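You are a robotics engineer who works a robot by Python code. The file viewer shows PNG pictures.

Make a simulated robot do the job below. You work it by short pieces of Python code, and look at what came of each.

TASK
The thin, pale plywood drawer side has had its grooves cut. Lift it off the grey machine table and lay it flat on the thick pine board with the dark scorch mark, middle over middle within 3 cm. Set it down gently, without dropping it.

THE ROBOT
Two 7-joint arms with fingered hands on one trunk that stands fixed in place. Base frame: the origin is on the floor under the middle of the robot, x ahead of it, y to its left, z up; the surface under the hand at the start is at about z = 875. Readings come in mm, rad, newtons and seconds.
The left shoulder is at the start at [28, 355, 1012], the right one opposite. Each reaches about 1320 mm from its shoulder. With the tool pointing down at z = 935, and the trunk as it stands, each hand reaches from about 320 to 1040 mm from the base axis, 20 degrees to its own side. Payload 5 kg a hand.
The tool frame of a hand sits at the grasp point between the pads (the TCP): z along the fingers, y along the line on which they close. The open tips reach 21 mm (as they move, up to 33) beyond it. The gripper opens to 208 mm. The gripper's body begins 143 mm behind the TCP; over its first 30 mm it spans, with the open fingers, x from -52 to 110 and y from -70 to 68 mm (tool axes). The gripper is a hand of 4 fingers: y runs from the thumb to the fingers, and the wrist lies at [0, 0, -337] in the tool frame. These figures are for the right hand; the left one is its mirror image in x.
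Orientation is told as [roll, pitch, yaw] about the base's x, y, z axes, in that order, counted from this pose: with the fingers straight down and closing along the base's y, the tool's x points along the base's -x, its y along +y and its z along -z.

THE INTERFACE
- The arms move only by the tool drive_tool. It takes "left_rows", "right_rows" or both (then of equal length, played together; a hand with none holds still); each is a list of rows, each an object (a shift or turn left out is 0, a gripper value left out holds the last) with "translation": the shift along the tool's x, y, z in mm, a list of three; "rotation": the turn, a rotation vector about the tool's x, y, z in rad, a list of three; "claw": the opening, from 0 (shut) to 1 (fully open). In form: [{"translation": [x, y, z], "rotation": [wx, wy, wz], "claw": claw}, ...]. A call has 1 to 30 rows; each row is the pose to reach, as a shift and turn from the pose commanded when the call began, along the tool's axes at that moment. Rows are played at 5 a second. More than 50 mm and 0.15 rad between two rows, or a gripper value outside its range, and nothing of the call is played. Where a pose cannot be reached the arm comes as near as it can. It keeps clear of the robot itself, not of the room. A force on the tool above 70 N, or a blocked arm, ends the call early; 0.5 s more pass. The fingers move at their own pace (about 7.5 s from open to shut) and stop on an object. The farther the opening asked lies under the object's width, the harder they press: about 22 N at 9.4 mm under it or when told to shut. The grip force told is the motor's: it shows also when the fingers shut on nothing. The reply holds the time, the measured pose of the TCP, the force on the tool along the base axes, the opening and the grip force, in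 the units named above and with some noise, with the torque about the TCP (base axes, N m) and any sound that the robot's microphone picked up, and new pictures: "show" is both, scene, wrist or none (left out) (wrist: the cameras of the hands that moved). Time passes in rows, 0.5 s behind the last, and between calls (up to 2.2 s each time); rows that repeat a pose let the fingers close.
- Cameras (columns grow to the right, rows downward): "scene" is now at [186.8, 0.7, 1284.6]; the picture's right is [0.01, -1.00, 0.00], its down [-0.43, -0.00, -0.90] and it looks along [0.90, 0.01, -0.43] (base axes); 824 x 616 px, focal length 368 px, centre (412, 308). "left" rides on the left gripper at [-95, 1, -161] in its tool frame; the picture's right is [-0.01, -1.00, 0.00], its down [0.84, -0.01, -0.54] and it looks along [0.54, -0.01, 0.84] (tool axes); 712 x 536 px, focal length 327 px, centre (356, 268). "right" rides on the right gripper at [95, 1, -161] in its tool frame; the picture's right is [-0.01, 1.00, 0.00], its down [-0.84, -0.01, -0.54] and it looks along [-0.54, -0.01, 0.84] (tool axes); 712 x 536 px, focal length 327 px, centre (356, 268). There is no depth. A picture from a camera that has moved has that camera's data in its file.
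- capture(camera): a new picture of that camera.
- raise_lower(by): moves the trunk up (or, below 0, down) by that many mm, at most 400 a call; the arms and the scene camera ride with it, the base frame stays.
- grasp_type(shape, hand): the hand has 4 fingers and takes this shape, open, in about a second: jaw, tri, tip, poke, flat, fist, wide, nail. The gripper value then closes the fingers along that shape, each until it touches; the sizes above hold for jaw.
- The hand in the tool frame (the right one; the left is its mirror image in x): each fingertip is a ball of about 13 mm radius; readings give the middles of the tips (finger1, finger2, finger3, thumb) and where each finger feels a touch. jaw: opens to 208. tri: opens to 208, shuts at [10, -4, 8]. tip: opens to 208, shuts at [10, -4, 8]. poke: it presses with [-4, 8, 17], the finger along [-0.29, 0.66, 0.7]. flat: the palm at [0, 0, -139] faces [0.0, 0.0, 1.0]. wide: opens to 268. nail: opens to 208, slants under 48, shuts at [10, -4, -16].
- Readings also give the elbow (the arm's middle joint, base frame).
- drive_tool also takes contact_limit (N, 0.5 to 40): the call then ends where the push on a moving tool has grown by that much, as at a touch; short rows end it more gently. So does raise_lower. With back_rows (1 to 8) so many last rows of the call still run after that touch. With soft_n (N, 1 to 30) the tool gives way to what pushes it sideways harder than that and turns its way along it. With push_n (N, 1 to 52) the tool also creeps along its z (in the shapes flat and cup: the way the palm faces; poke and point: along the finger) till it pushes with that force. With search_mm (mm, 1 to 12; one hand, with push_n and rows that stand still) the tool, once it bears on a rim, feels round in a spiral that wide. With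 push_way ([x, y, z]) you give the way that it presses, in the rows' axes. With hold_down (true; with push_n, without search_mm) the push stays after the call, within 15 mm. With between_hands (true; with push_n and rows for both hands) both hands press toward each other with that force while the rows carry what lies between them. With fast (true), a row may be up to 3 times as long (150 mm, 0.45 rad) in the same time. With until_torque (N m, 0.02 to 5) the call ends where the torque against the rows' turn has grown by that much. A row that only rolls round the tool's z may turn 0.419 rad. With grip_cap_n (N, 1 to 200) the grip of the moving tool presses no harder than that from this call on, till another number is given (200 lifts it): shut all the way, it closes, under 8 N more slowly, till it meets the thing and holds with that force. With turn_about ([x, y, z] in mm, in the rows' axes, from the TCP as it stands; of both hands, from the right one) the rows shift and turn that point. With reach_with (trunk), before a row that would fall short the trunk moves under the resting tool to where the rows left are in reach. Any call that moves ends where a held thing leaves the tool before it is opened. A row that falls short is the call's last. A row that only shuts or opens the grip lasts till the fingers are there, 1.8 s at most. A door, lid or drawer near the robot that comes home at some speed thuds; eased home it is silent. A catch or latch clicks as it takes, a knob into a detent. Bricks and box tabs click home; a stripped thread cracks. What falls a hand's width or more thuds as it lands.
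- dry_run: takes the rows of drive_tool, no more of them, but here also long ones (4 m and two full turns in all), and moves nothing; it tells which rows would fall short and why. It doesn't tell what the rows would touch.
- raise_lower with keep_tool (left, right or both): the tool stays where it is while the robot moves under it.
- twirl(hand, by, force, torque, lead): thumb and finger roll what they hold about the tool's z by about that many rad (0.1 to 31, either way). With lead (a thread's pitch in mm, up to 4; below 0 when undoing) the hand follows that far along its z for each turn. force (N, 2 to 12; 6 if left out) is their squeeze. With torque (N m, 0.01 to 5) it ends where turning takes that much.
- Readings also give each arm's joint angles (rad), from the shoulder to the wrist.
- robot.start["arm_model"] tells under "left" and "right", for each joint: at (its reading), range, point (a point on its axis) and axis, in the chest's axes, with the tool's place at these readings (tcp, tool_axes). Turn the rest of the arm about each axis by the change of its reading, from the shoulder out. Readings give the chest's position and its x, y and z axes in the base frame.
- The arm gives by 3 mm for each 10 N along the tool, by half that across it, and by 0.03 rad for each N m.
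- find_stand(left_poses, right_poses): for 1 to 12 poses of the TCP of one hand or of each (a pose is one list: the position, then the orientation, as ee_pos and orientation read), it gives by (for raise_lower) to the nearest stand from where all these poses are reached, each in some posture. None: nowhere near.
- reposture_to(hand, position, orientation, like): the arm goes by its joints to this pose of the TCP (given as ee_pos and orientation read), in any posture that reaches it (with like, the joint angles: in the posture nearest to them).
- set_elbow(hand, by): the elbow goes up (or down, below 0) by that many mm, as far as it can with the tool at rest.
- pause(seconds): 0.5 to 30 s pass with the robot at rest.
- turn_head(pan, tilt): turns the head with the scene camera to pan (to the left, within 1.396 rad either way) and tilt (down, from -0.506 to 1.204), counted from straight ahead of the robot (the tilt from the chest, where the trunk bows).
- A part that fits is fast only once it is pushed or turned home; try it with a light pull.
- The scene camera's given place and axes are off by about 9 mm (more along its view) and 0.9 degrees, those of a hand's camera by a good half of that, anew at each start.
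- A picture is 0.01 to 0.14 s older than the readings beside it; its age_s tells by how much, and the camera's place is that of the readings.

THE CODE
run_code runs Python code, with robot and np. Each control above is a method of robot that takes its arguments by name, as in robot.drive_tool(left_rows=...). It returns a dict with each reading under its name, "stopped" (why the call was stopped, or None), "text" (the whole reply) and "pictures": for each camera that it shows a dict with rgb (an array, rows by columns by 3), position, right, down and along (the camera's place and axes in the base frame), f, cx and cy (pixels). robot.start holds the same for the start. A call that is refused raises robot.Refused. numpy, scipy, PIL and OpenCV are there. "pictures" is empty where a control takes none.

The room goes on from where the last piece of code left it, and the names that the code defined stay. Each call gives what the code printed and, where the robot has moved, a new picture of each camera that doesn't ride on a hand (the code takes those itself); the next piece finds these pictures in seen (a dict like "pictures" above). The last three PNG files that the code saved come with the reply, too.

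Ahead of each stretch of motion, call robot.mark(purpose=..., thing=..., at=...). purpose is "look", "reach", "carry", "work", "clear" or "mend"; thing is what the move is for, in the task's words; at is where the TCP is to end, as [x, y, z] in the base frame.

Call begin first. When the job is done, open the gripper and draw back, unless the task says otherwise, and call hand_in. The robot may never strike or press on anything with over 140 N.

Request:
begin()

```text
The code runs in /workdir/runs/start0.
clock: 0.0
left_ee_pos: [715.2, 307.3, 1102.1]
left_orientation: [0.001, 0.0, -0.064]
left_contact_force: [0.2, -0.9, 1.5]
left_ft_torque: [0.05, -0.01, 0.0]
left_finger_gap: 207.7
left_gripper_force: 0.0
left_shape: jaw
left_fingertips: [[-29.2, 117.5, 8.0], [29.1, 116.9, 8.2], [28.3, -116.7, 9.0], [-29.1, -117.3, 7.4]]
left_joint angles: [2.096, 0.585, -1.471, 1.353, -1.218, 2.011, -0.764]
left_elbow: [419.0, 603.8, 1228.2]
right_ee_pos: [486.6, -298.0, 1114.0]
right_orientation: [-0.001, 0.0, -0.064]
right_contact_force: [0.1, -1.3, 0.4]
right_ft_torque: [-0.02, -0.01, 0.01]
right_finger_gap: 207.9
right_gripper_force: 0.0
right_shape: jaw
right_fingertips: [[29.0, 115.9, 8.8], [-29.0, 116.2, 8.8], [-28.4, -115.9, 9.0], [29.1, -116.8, 7.9]]
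right_joint angles: [2.182, 0.787, -1.339, 1.881, 2.217, -2.011, -0.213]
right_elbow: [343.0, -692.1, 1228.6]
trunk travel left (down, up): [-390.0, 231.0]
chest position: [7.8, -1.4, 1011.1]
chest axes: [[0.9996, 0.0, -0.0298], [0.0, 1.0, 0.0], [0.0298, 0.0, 0.9996]]
head pan, tilt: [0.007, 0.447]
at 0 s; pictures: scene
```

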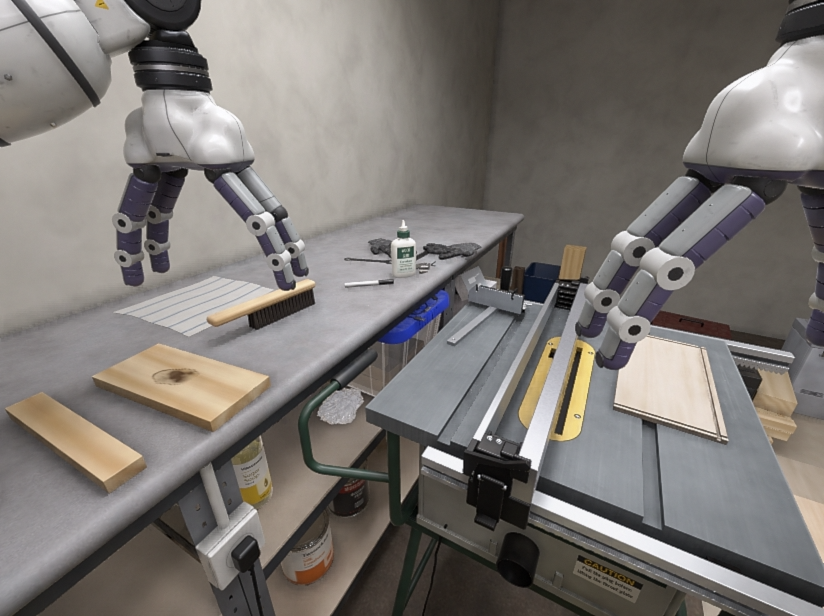

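```python
from PIL import Image
import json
print(robot.start.keys())
P={}
for c in ['scene','left','right']:
    r=robot.capture(camera=c)
    p=r['pictures'][c]; P[c]=p
    print(c,{k:v for k,v in p.items() if k!='rgb'})
    im=Image.fromarray(p['rgb']); im.resize((im.width*2,im.height*2),Image.LANCZOS).save(f'{c}0.png')
print(robot.start['arm_model'])
```

```text
dict_keys(['stopped', 'text', 'clock', 'left_ee_pos', 'left_orientation', 'left_contact_force', 'left_ft_torque', 'left_finger_gap', 'left_gripper_force', 'left_shape', 'left_fingertips', 'left_joint angles', 'left_elbow', 'right_ee_pos', 'right_orientation', 'right_contact_force', 'right_ft_torque', 'right_finger_gap', 'right_gripper_force', 'right_shape', 'right_fingertips', 'right_joint angles', 'right_elbow', 'trunk travel left (down, up)', 'chest position', 'chest axes', 'head pan, tilt', 'pictures', 'arm_model'])
scene {'position': array([1.8680e+02, 7.0000e-01, 1.2846e+03]), 'right': array([ 0.0066, -1.    ,  0.    ]), 'down': array([-0.4322, -0.0029, -0.9018]), 'along': array([ 0.9017,  0.006 , -0.4322]), 'f': 368.2, 'cx': 412.0, 'cy': 308.0, 'age_s': 0.048}
left {'position': array([ 811. ,  304.3, 1263.7]), 'right': array([-0.0487, -0.9988, -0.0012]), 'down': array([-0.8417,  0.0403,  0.5384]), 'along': array([-0.5376,  0.0272, -0.8427]), 'f': 327.4, 'cx': 356.0, 'cy': 268.0, 'age_s': 0.033}
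right {'position': array([ 392.8, -291.3, 1273. ]), 'right': array([7.66e-02, 9.97e-01, 5.00e-04]), 'down': array([ 0.8403, -0.0648,  0.5382]), 'along': array([ 0.5366, -0.0408, -0.8429]), 'f': 327.4, 'cx': 356.0, 'cy': 268.0, 'age_s': 0.044}
{'left': {'at': [2.09562, 0.58434, -1.47166, 1.35315, -1.21859, 2.00992, -0.76445], 'range': [[-1.15192, 2.96706], [-0.40143, 2.56563], [-2.56563, 2.56563], [0.03491, 2.51327], [-2.86234, 2.86234], [-2.00713, 2.00713], [-3.00197, 3.00197]], 'point': [[20.0, 268.6, 0.0], [20.0, 355.3, 0.0], [130.4, 439.6, 63.9], [403.7, 605.5, 226.4], [512.5, 528.2, 305.2], [695.2, 307.0, 446.7], [696.9, 307.0, 391.8]], 'axis': [[0.0, -1.0, 0.0], [-0.501, 0.0, 0.8654], [-0.7219, -0.5516, -0.4179], [0.5458, -0.0825, -0.8338], [-0.5713, 0.6913, -0.4424], [0.7636, 0.6453, 0.0223], [-0.0294, 0.0003, 0.9996]], 'slides': [False, False, False, False, False, False, False], 'tcp': [705.2, 306.9, 109.7], 'tool_axes': [[-0.9976, 0.0629, -0.0294], [0.0629, 0.998, 0.0016], [0.0294, -0.0003, -0.9996]]}, 'right': {'at': [2.18236, 0.78802, -1.33814, 1.88181, 2.21604, -2.00992, -0.21328], 'range': [[-1.15192, 2.96706], [-0.40143, 2.56563], [-2.56563, 2.56563], [0.03491, 2.51327], [-2.86234, 2.86234], [-2.00713, 2.00713], [-3.00197, 3.00197]], 'point': [[20.0, -268.6, 0.0], [20.0, -355.3, 0.0], [108.3, -463.7, 61.9], [330.4, -691.1, 228.1], [391.1, -577.4, 314.2], [466.3, -299.0, 452.7], [467.9, -298.9, 397.7]], 'axis': [[0.0, -1.0, 0.0], [0.5742, 0.0, -0.8187], [0.5775, -0.7089, 0.4049], [-0.6925, -0.1626, 0.7029], [0.235, 0.8703, 0.4328], [0.9614, -0.2736, 0.0283], [0.0296, 0.0005, -0.9996]], 'slides': [False, False, False, False, False, False, False], 'tcp': [476.2, -298.8, 115.7], 'tool_axes': [[-0.9975, 0.0638, -0.0295], [0.0638, 0.998, 0.0024], [0.0296, 0.0005,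 -0.9996]]}}
at 0 s; pictures: scene0.png, left0.png, right0.png
```

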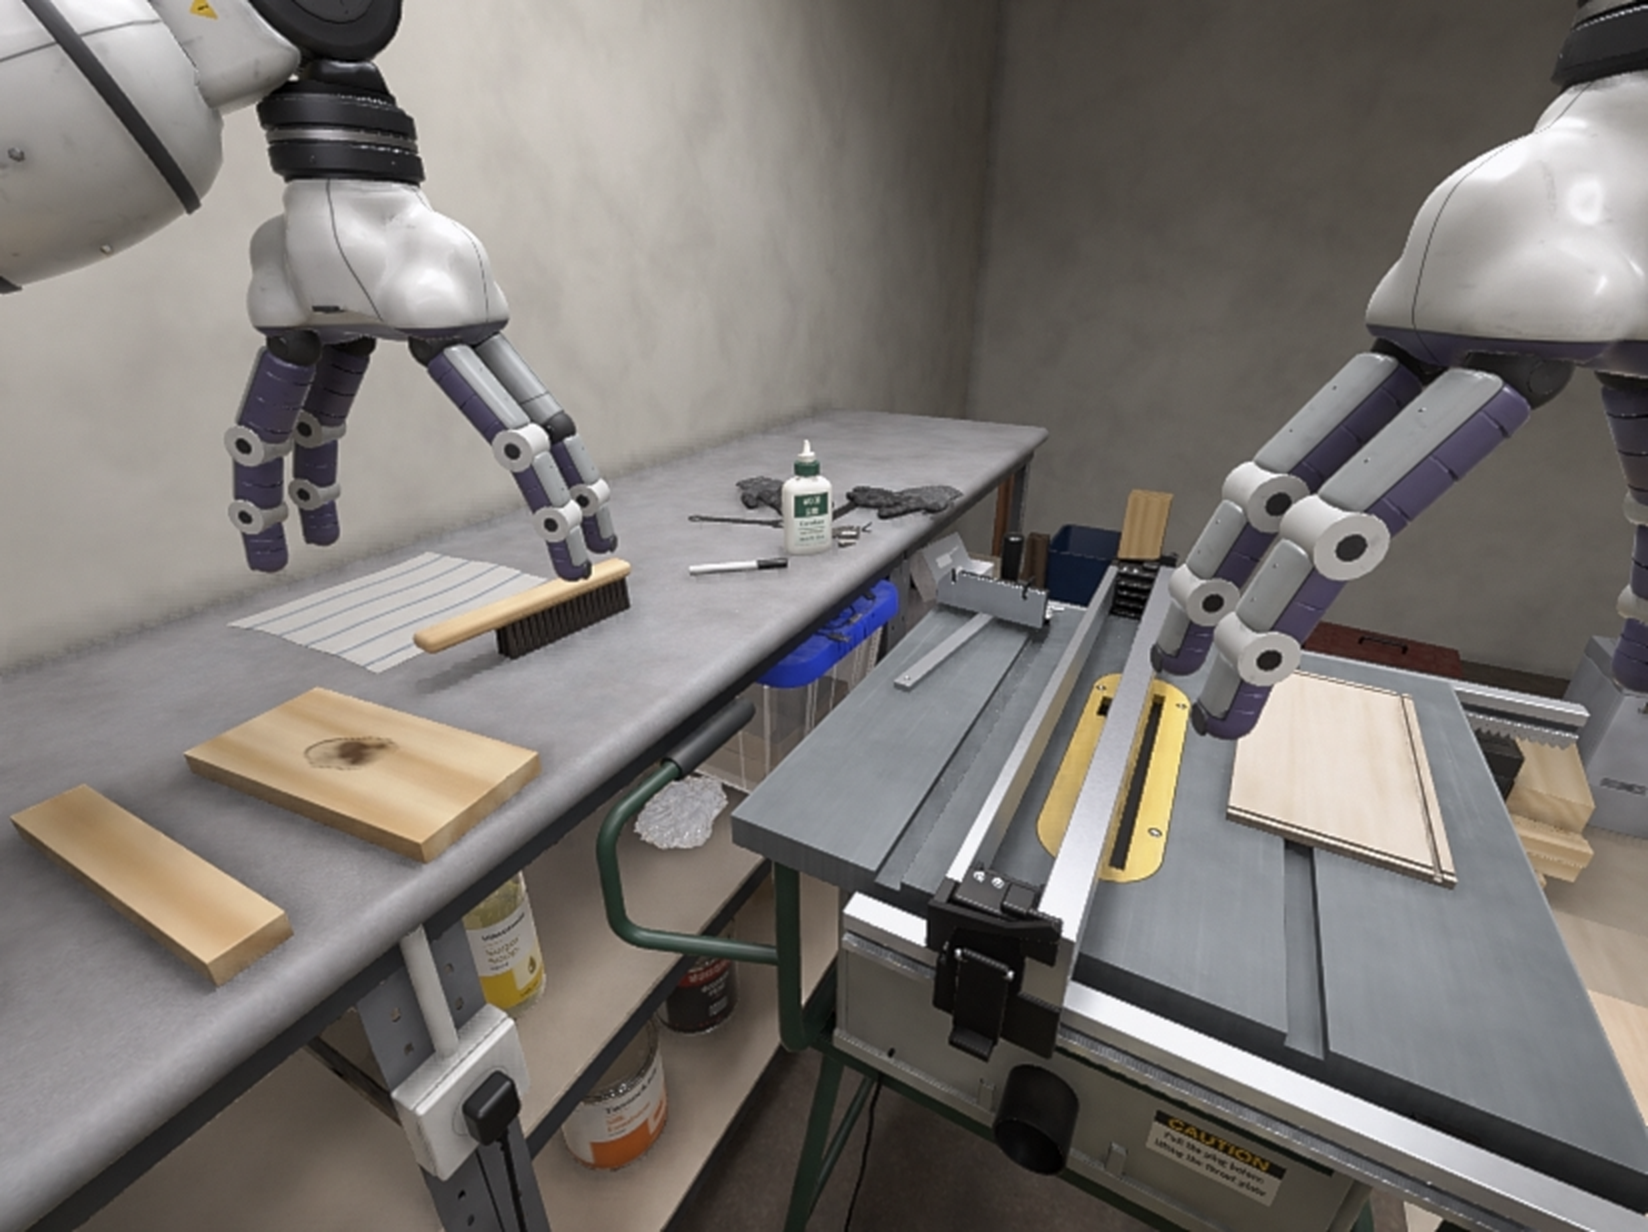

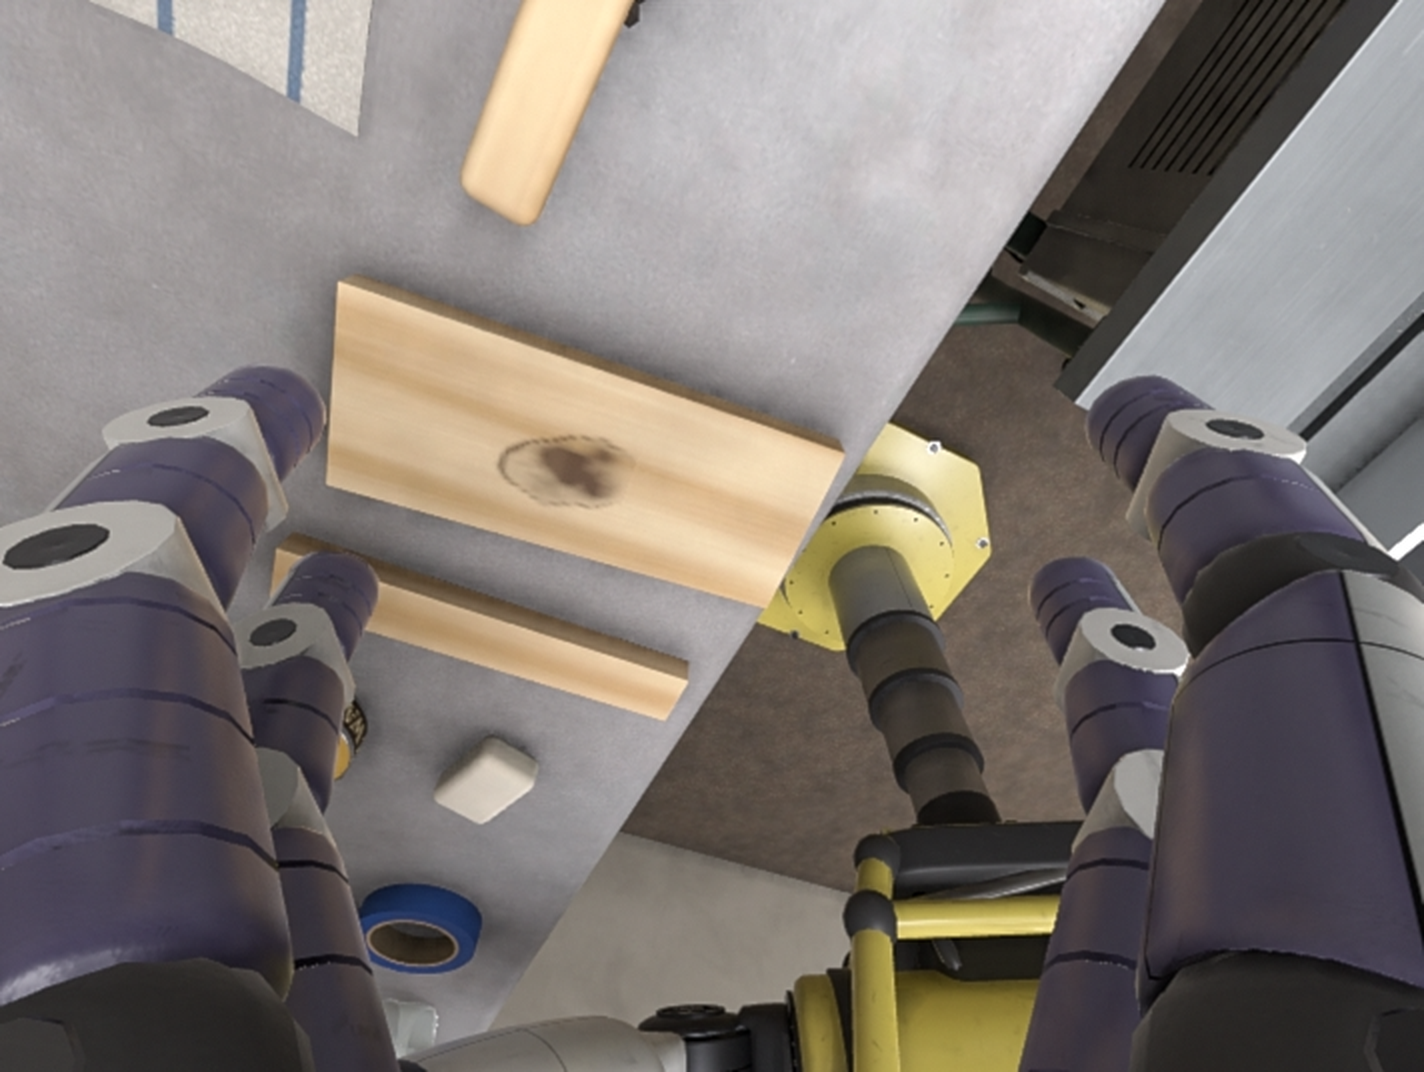

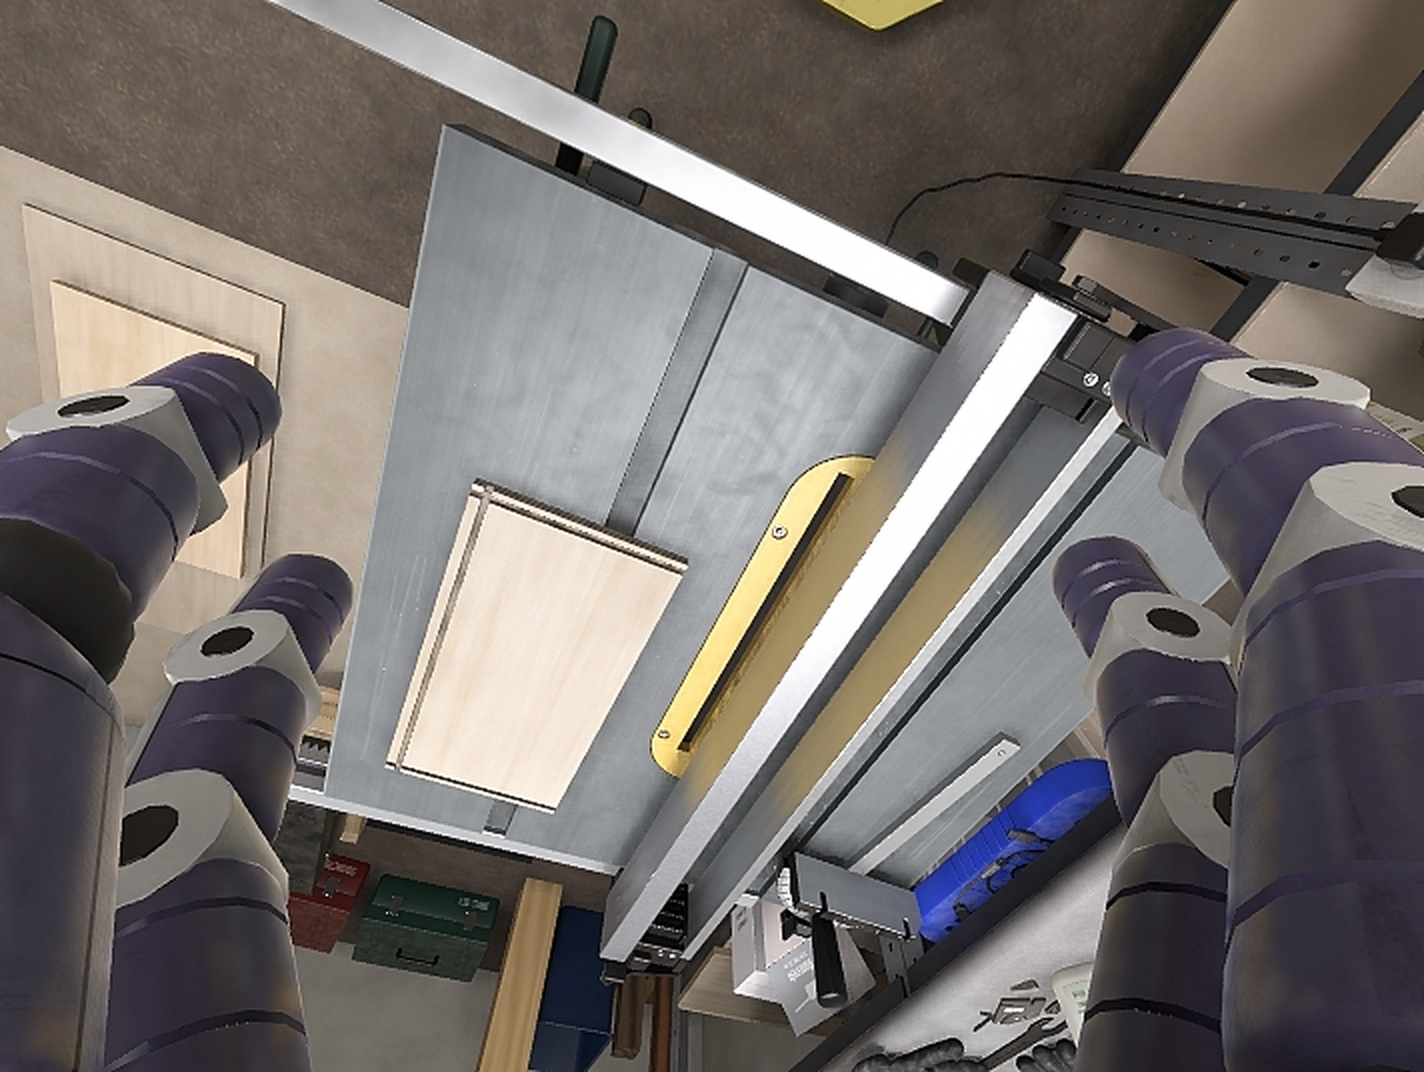

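```python
from PIL import ImageDraw
def crop(p,box,s,name,step=10):
    im=Image.fromarray(p['rgb']).crop(box); im=im.resize((im.width*s,im.height*s),Image.BICUBIC)
    d=ImageDraw.Draw(im)
    for x in range((box[0]//step+1)*step,box[2],step):
        d.line([((x-box[0])*s,0),((x-box[0])*s,8)],fill='red'); d.text(((x-box[0])*s+2,8),str(x),fill='red')
    for y in range((box[1]//step+1)*step,box[3],step):
        d.line([(0,(y-box[1])*s),(8,(y-box[1])*s)],fill='red'); d.text((10,(y-box[1])*s-5),str(y),fill='red')
    im.save(name)
crop(P['scene'],(600,320,750,460),8,'a.png')
crop(P['right'],(180,225,360,420),7,'b.png')
crop(P['scene'],(80,330,290,440),7,'c.png')
```

```text
at 0 s; pictures: a.png, b.png, c.png
```

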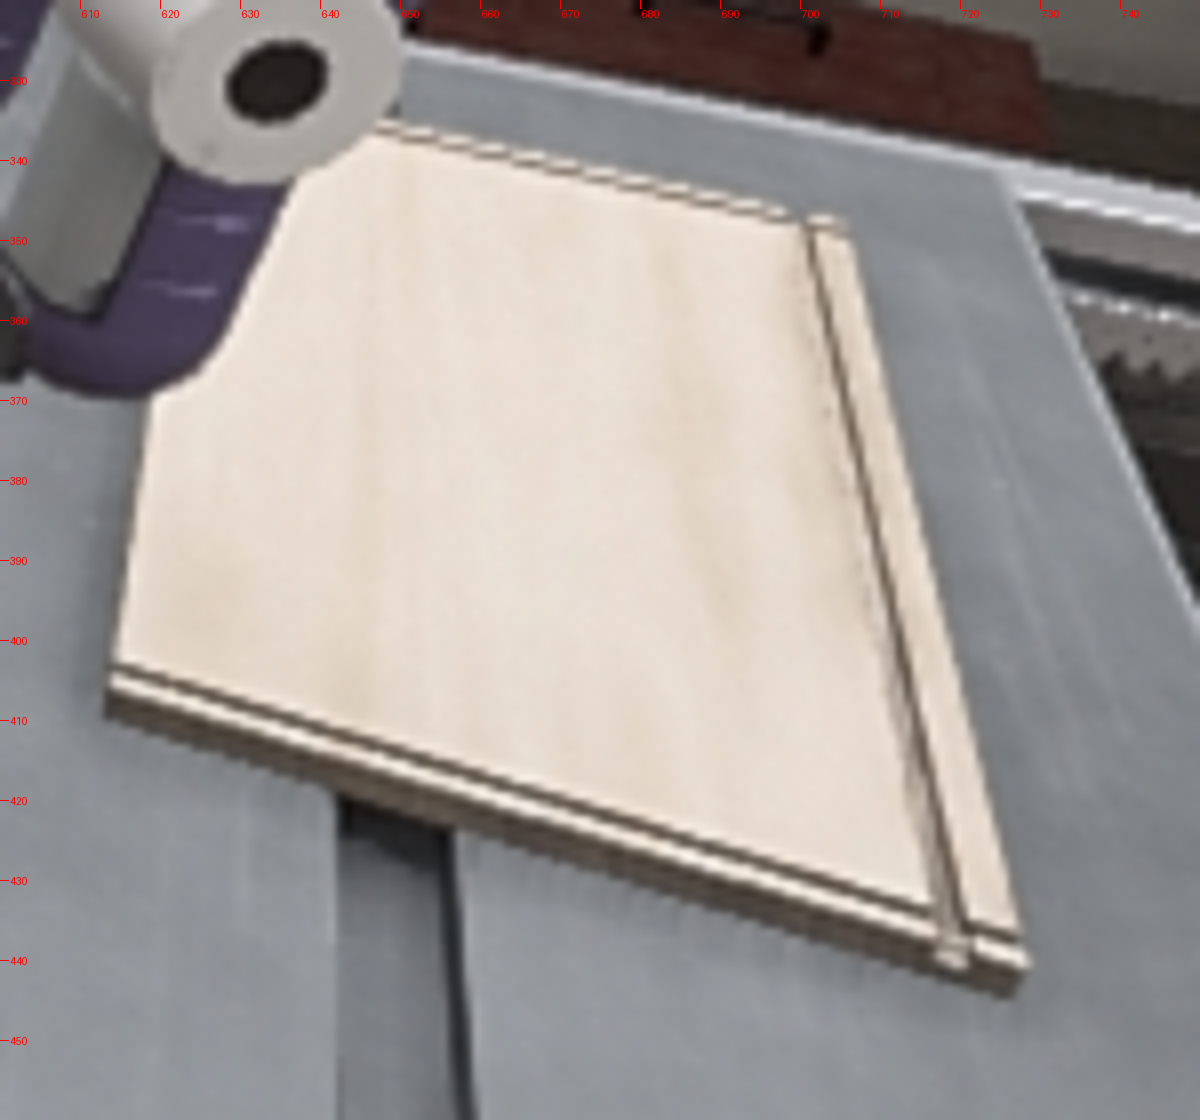

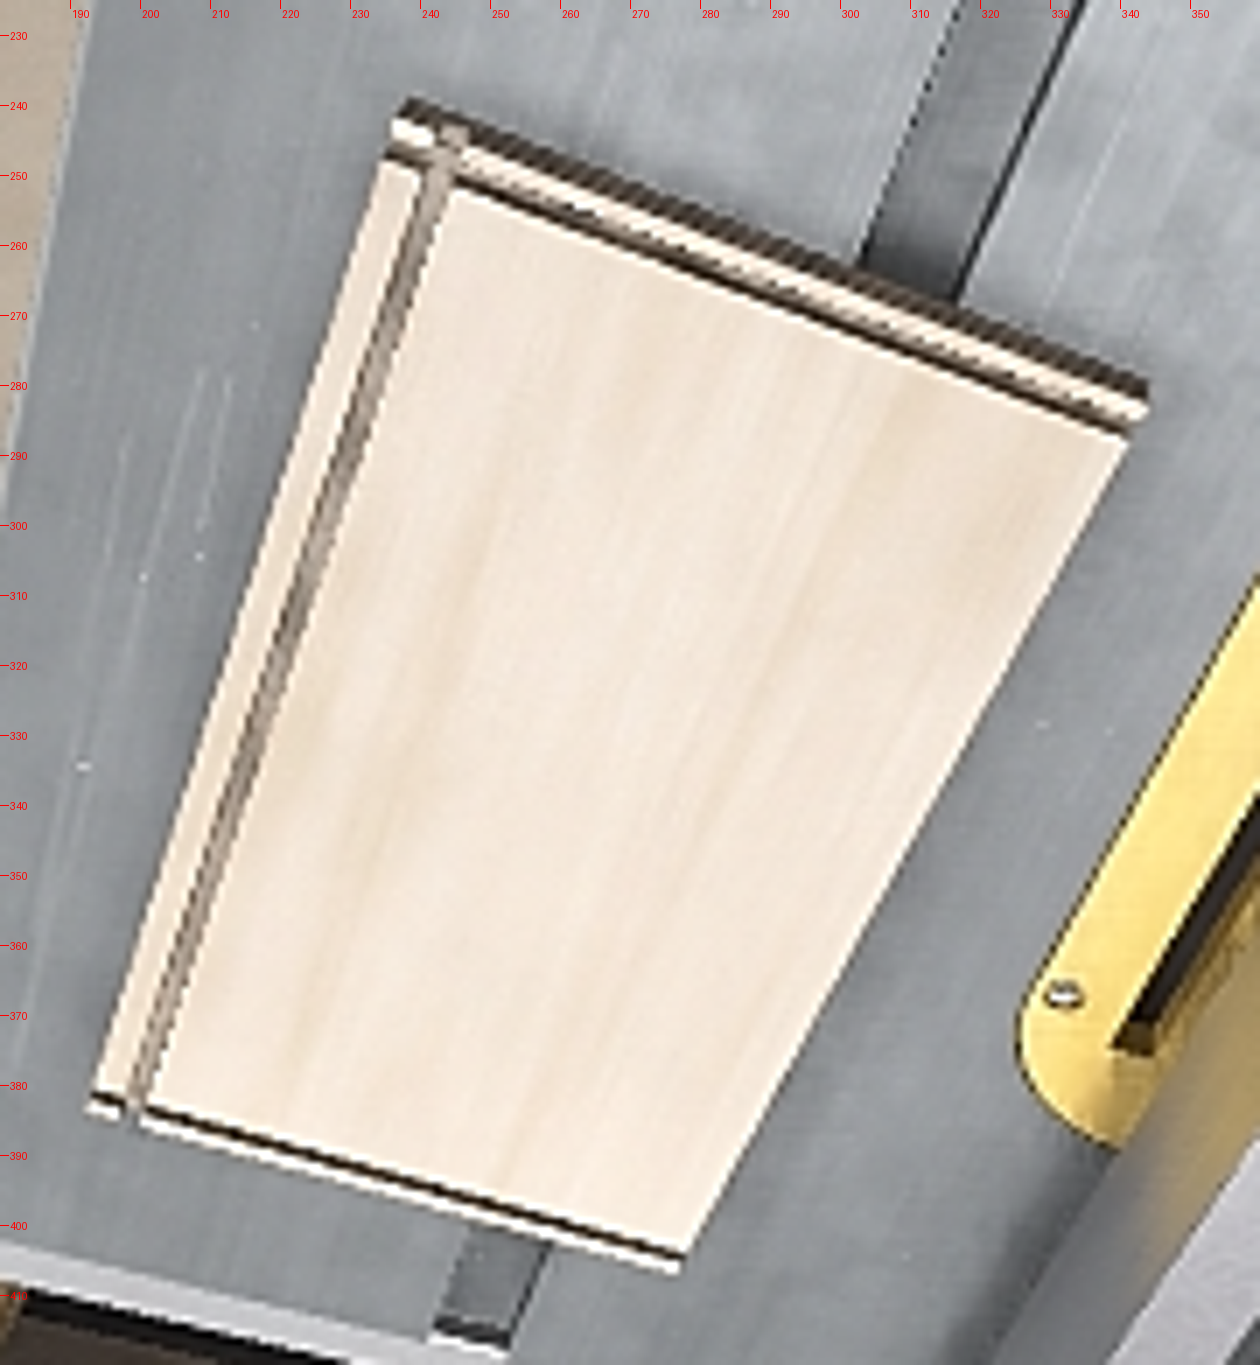

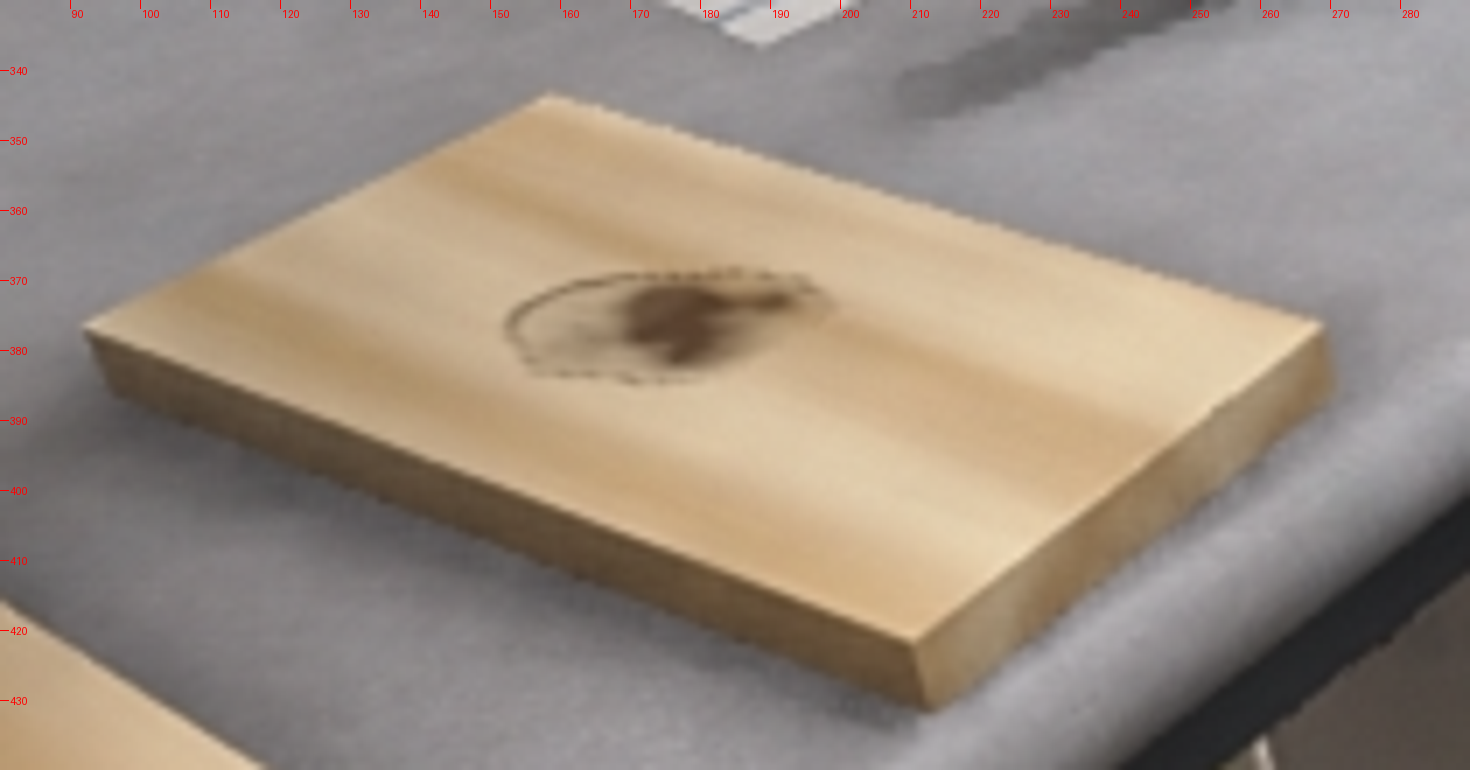

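```python
np.set_printoptions(suppress=True,precision=3,linewidth=150)
def ray(p,u,v):
    d=np.array(p['along'])+np.array(p['right'])*(u-p['cx'])/p['f']+np.array(p['down'])*(v-p['cy'])/p['f']
    return np.array(p['position'],float),d/np.linalg.norm(d)
def onz(p,u,v,z):
    o,d=ray(p,u,v); return o+d*(z-o[2])/d[2]
def tri(*obs):
    A=np.zeros((3,3));b=np.zeros(3);rs=[ray(*o) for o in obs]
    for o,d in rs:
        M=np.eye(3)-np.outer(d,d);A+=M;b+=M@o
    x=np.linalg.solve(A,b)
    return x,[round(np.linalg.norm(np.cross(x-o,d)),1) for o,d in rs]
def proj(p,X):
    d=np.array(X,float)-p['position']; z=d@p['along']
    return np.array([p['cx']+p['f']*(d@p['right'])/z,p['cy']+p['f']*(d@p['down'])/z])
S,Lc,Rc=P['scene'],P['left'],P['right']
print('ply nearL',tri((S,613.3,405.8),(Rc,344,282.5)))
print('ply nearR',tri((S,728.7,441.2),(Rc,236.2,241.7)))
print('ply nearL bot',tri((S,613.2,409.6),(Rc,343.8,279)))
print('ply nearR bot',tri((S,726.7,444.8),(Rc,238.5,238.7)))
print('ply nearL top',tri((S,614.2,402.5),(Rc,341.2,288)))
print('ply nearR top',tri((S,727.2,436.3),(Rc,234.6,247.8)))
print('ply farR',tri((S,705.5,347.3),(Rc,192.2,383.8)))
print('screw near',tri((S,577.5,416.3),(Rc,389.8,266)))
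print('screw far',tri((S,591,353),(Rc,332,367.3)))
print('slot near',tri((S,643,516.5),(Rc,373.5,133)),tri((S,663.5,524),(Rc,357.5,124.5)))
for z in (875,887):
    c=[onz(Rc,*q,z) for q in [(344,282.5),(236.2,241.7),(192.2,383.8),(277,407)]]
    print(z,np.array(c),[np.linalg.norm(c[i]-c[(i+1)%4]) for i in range(4)],np.mean(c,0))
print('pine')
for s,l in [((158.3,343.2),(169.5,141)),((269,376.2),(422.5,227)),((210.5,421.7),(383,304)),((91.7,376.8),(163.7,242))]:
    print(tri((S,*s),(Lc,*l)))
crop(Lc,(150,125,440,320),5,'a.png')
```

```text
ply nearL (array([ 670.883, -330.56 ,  873.608]), [np.float64(0.3), np.float64(0.3)])
ply nearR (array([ 598.775, -473.673,  865.239]), [np.float64(3.5), np.float64(3.5)])
ply nearL bot (array([ 668.83 , -330.864,  867.337]), [np.float64(0.3), np.float64(0.3)])
ply nearR bot (array([ 597.195, -471.655,  859.529]), [np.float64(3.6), np.float64(3.6)])
ply nearL top (array([ 679.927, -335.997,  873.657]), [np.float64(0.9), np.float64(0.9)])
ply nearR top (array([ 608.034, -478.362,  865.748]), [np.float64(3.6), np.float64(3.6)])
ply farR (array([ 912.863, -662.661,  842.277]), [np.float64(3.6), np.float64(3.6)])
screw near (array([ 647.68 , -262.039,  872.006]), [np.float64(0.7), np.float64(0.7)])
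screw far (array([ 857.527, -373.163,  863.911]), [np.float64(5.9), np.float64(5.9)])
slot near (array([ 470.046, -273.4  ,  873.677]), [np.float64(5.4), np.float64(5.4)]) (array([ 459.468, -290.849,  875.771]), [np.float64(5.6), np.float64(5.6)])
875 [[ 670.258 -330.276  875.   ]
 [ 590.862 -471.104  875.   ]
 [ 877.8   -634.265  875.   ]
 [ 959.416 -491.35   875.   ]] [np.float64(161.6671450433426), np.float64(330.08338054267153), np.float64(164.57817917425524), np.float64(330.99377361227346)] [ 774.584 -481.749  875.   ]
887 [[ 661.893 -329.101  887.   ]
 [ 584.89  -465.683  887.   ]
 [ 863.177 -623.924  887.   ]
 [ 942.332 -485.318  887.   ]] [np.float64(156.79275876062871), np.float64(320.13111781274165), np.float64(159.6160230182475), np.float64(321.0140618450692)] [ 763.073 -476.006  887.   ]
pine
(array([758.286, 473.641, 940.875]), [np.float64(8.4), np.float64(8.4)])
(array([656.304, 233.858, 939.221]), [np.float64(6.7), np.float64(6.7)])
(array([555.129, 276.341, 941.403]), [np.float64(8.2), np.float64(8.2)])
(array([656.419, 514.852, 942.597]), [np.float64(9.6), np.float64(9.6)])
at 0 s; pictures: a.png
```

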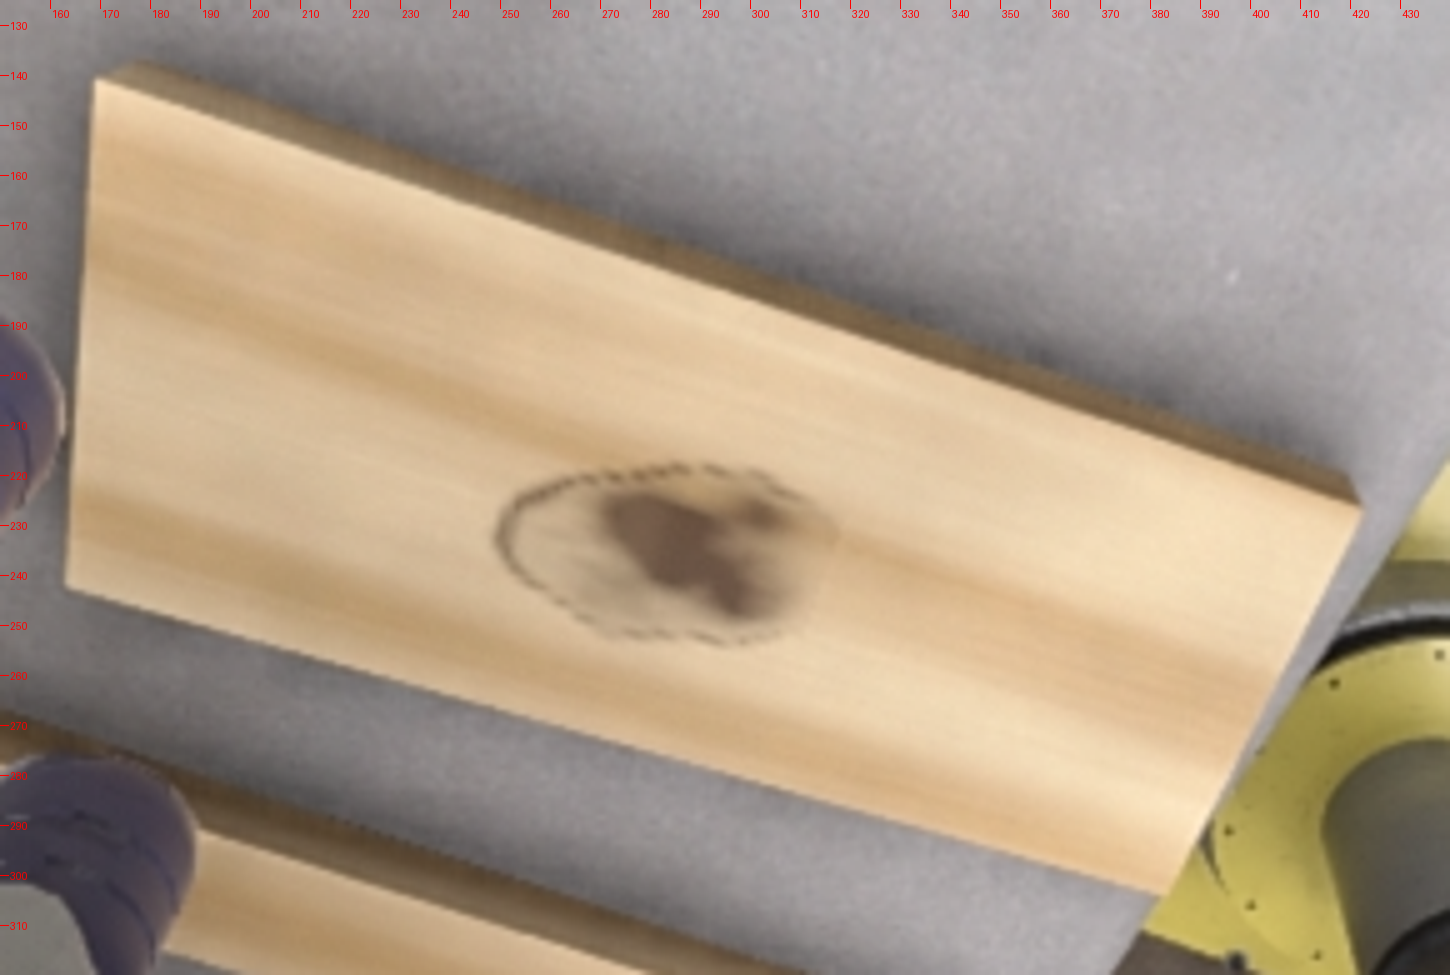

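```python
def fs(**k):
    try:
        r=robot.find_stand(**k); print(r['text'] if isinstance(r,dict) else r)
    except robot.Refused as e: print('refused',e)
g=[770,-480,903,0,0,-0.515]
fs(right_poses=[g])
fs(right_poses=[[655,375,965,0,0,1.17]])
fs(right_poses=[g,[655,375,965,0,0,1.17],[655,375,1060,0,0,1.17],[770,-480,1060,0,0,-0.515]])
fs(right_poses=[[665,390,965,0,0,1.17]])
fs(right_poses=[[680,410,965,0,0,1.17]])
fs(left_poses=[g])
m=robot.start['arm_model']['right']
pt=np.array(m['point']); print(np.linalg.norm(pt[3]-pt[1]),np.linalg.norm(pt[5]-pt[3]))
crop(S,(100,200,320,300),6,'a.png')
crop(S,(560,220,700,380),7,'b.png')
```

```text
by: 0.0
by: None
by: None
by: None
by: None
by: None
511.01801338113313 471.8647899557669
at 0 s; pictures: scene, a.png, b.png
```

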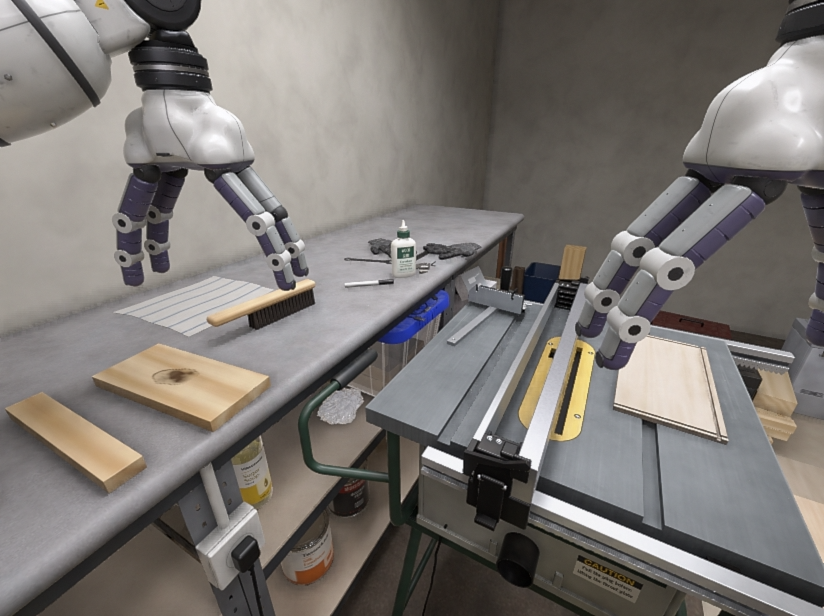

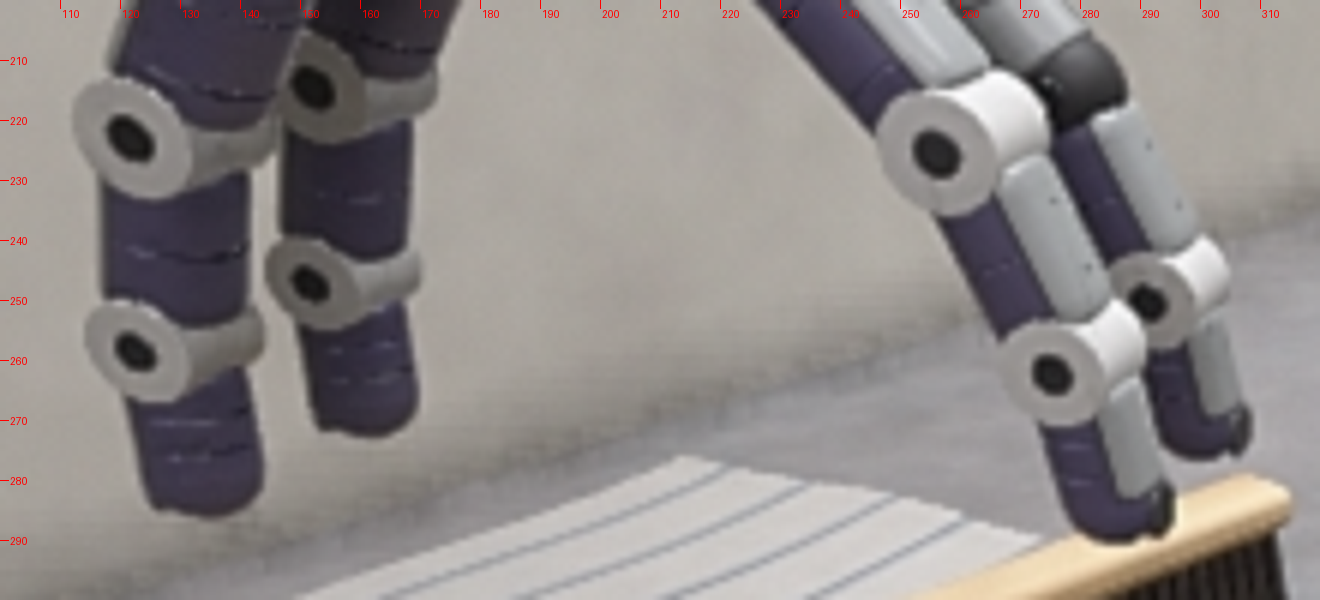

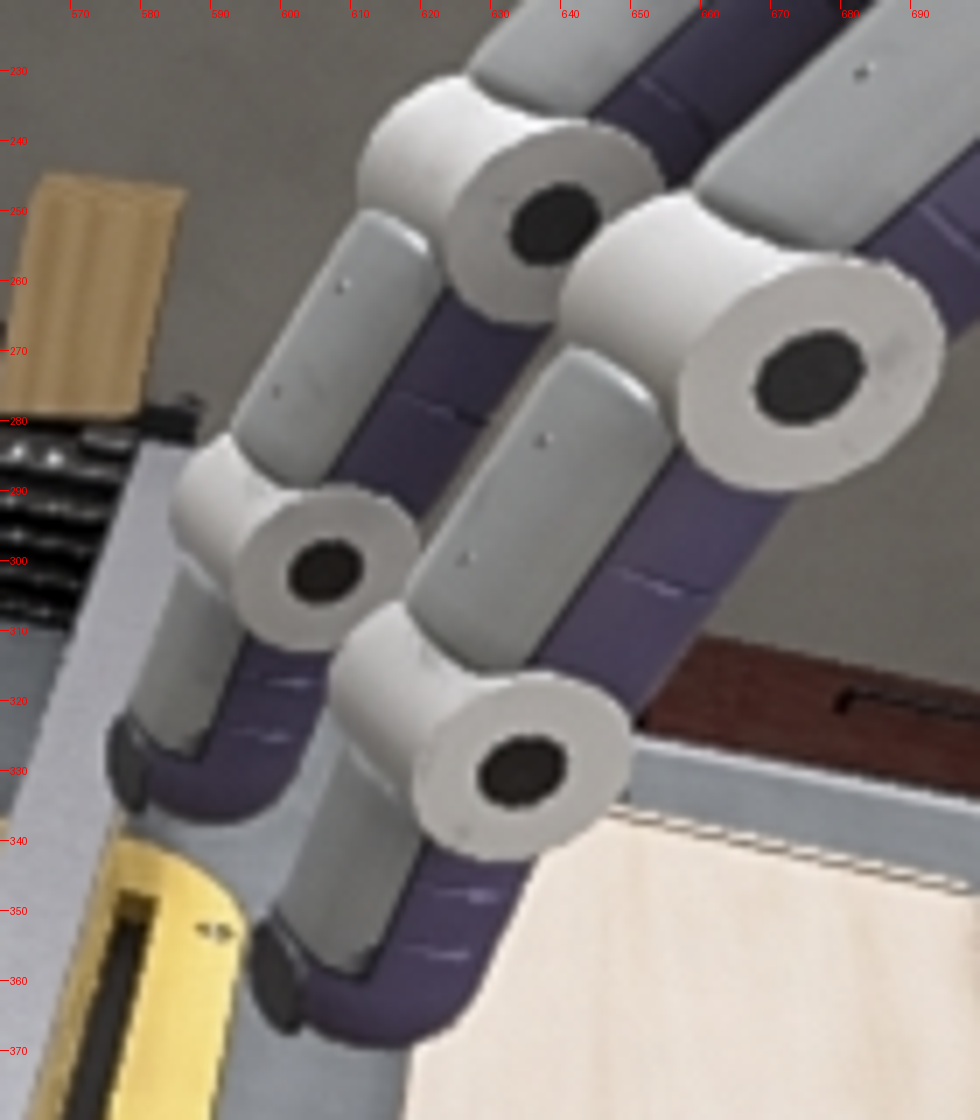

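```python
from scipy.spatial.transform import Rotation as Rot
def fsb(**k):
    r=robot.find_stand(**k); return r['by']
for yaw in (1.17,0.8,0.0):
    u=np.array([np.cos(yaw),np.sin(yaw)])
    print('yaw',yaw,[(s,fsb(right_poses=[[655-s*u[0],375-s*u[1],965,0,0,yaw]])) for s in (0,10,20,30,40,60,80,120)])
for pitch in (-0.05,-0.1,-0.2,-0.3):
    print('pitch',pitch,fsb(right_poses=[[655,375,965,0,pitch,1.17]]))
for roll in (-0.2,-0.1,0.1,0.2):
    print('roll',roll,fsb(right_poses=[[655,375,965,roll,0,1.17]]),fsb(right_poses=[[655,375,965,roll,0,-0.4]]))
```

```text
yaw 1.17 [(0, None), (10, None), (20, None), (30, None), (40, None), (60, None), (80, None), (120, 200.0)]
yaw 0.8 [(0, None), (10, None), (20, None), (30, None), (40, None), (60, None), (80, None), (120, None)]
yaw 0.0 [(0, None), (10, None), (20, None), (30, None), (40, None), (60, None), (80, None), (120, None)]
pitch -0.05 None
pitch -0.1 None
pitch -0.2 None
pitch -0.3 None
roll -0.2 None None
roll -0.1 None None
roll 0.1 None None
roll 0.2 None None
at 0 s; pictures: scene
```

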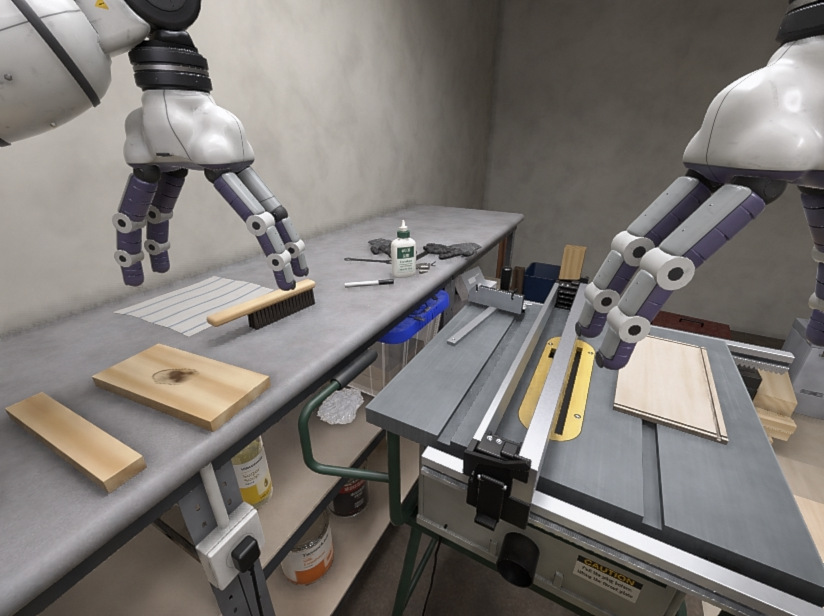

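```python
R0=np.diag([-1.,1,-1])
def Rof(o): return Rot.from_euler('xyz',o).as_matrix()@R0
st=robot.start
for h in('left','right'):
    R=Rof(st[h+'_orientation']);
    for t in st[h+'_fingertips']:
        X=np.array(st[h+'_ee_pos'])+R@np.array(t); print(h,X,proj(S,X),proj(P[h],X))
import cv2
def ortho(p,z,x0,x1,y0,y1,s,name,grid=100):
    xs=np.arange(x1,x0,-1/s); ys=np.arange(y1,y0,-1/s)
    X,Y=np.meshgrid(xs,ys,indexing='ij')
    d=np.stack([X,Y,np.full_like(X,z)],-1)-p['position']
    zz=d@p['along']; zz[zz<1]=1
    u=p['cx']+p['f']*(d@p['right'])/zz-0.5; v=p['cy']+p['f']*(d@p['down'])/zz-0.5
    im=Image.fromarray(cv2.remap(p['rgb'],u.astype('f4'),v.astype('f4'),cv2.INTER_CUBIC))
    dr=ImageDraw.Draw(im)
    for x in range(int(np.ceil(x0/grid))*grid,x1,grid):
        dr.line([(0,(x1-x)*s),(im.width,(x1-x)*s)],fill=(255,0,0));dr.text((2,(x1-x)*s),str(x),fill='yellow')
    for y in range(int(np.ceil(y0/grid))*grid,y1,grid):
        dr.line([((y1-y)*s,0),((y1-y)*s,im.height)],fill=(255,0,0));dr.text(((y1-y)*s+2,2),str(y),fill='yellow')
    if name: im.save(name)
    return im
ortho(S,870,300,1400,-800,300,1.1,'a.png')
ortho(S,922,300,1400,-200,800,1.1,'b.png')
ortho(Rc,870,300,1400,-800,300,1.1,'c.png')
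```

```text
left [ 751.856  422.7   1094.218] [152.871 262.308] [143.966 200.443]
left [ 693.637  425.83  1094.017] [125.432 275.103] [175.462 287.271]
left [ 679.495  192.658 1092.983] [280.464 279.631] [538.824 290.095]
left [ 736.739  188.386 1094.583] [294.98  265.485] [574.395 207.338]
right [ 465.071 -180.491 1105.084] [617.826 355.393] [571.903 199.421]
right [ 522.972 -183.901 1105.084] [593.207 324.615] [540.99  287.061]
right [ 507.529 -415.488 1105.116] [834.81 332.71] [174.932 290.177]
right [ 450.089 -412.708 1106.217] [901.886 364.962] [139.18  205.305]
at 0 s; pictures: a.png, b.png, c.png
```

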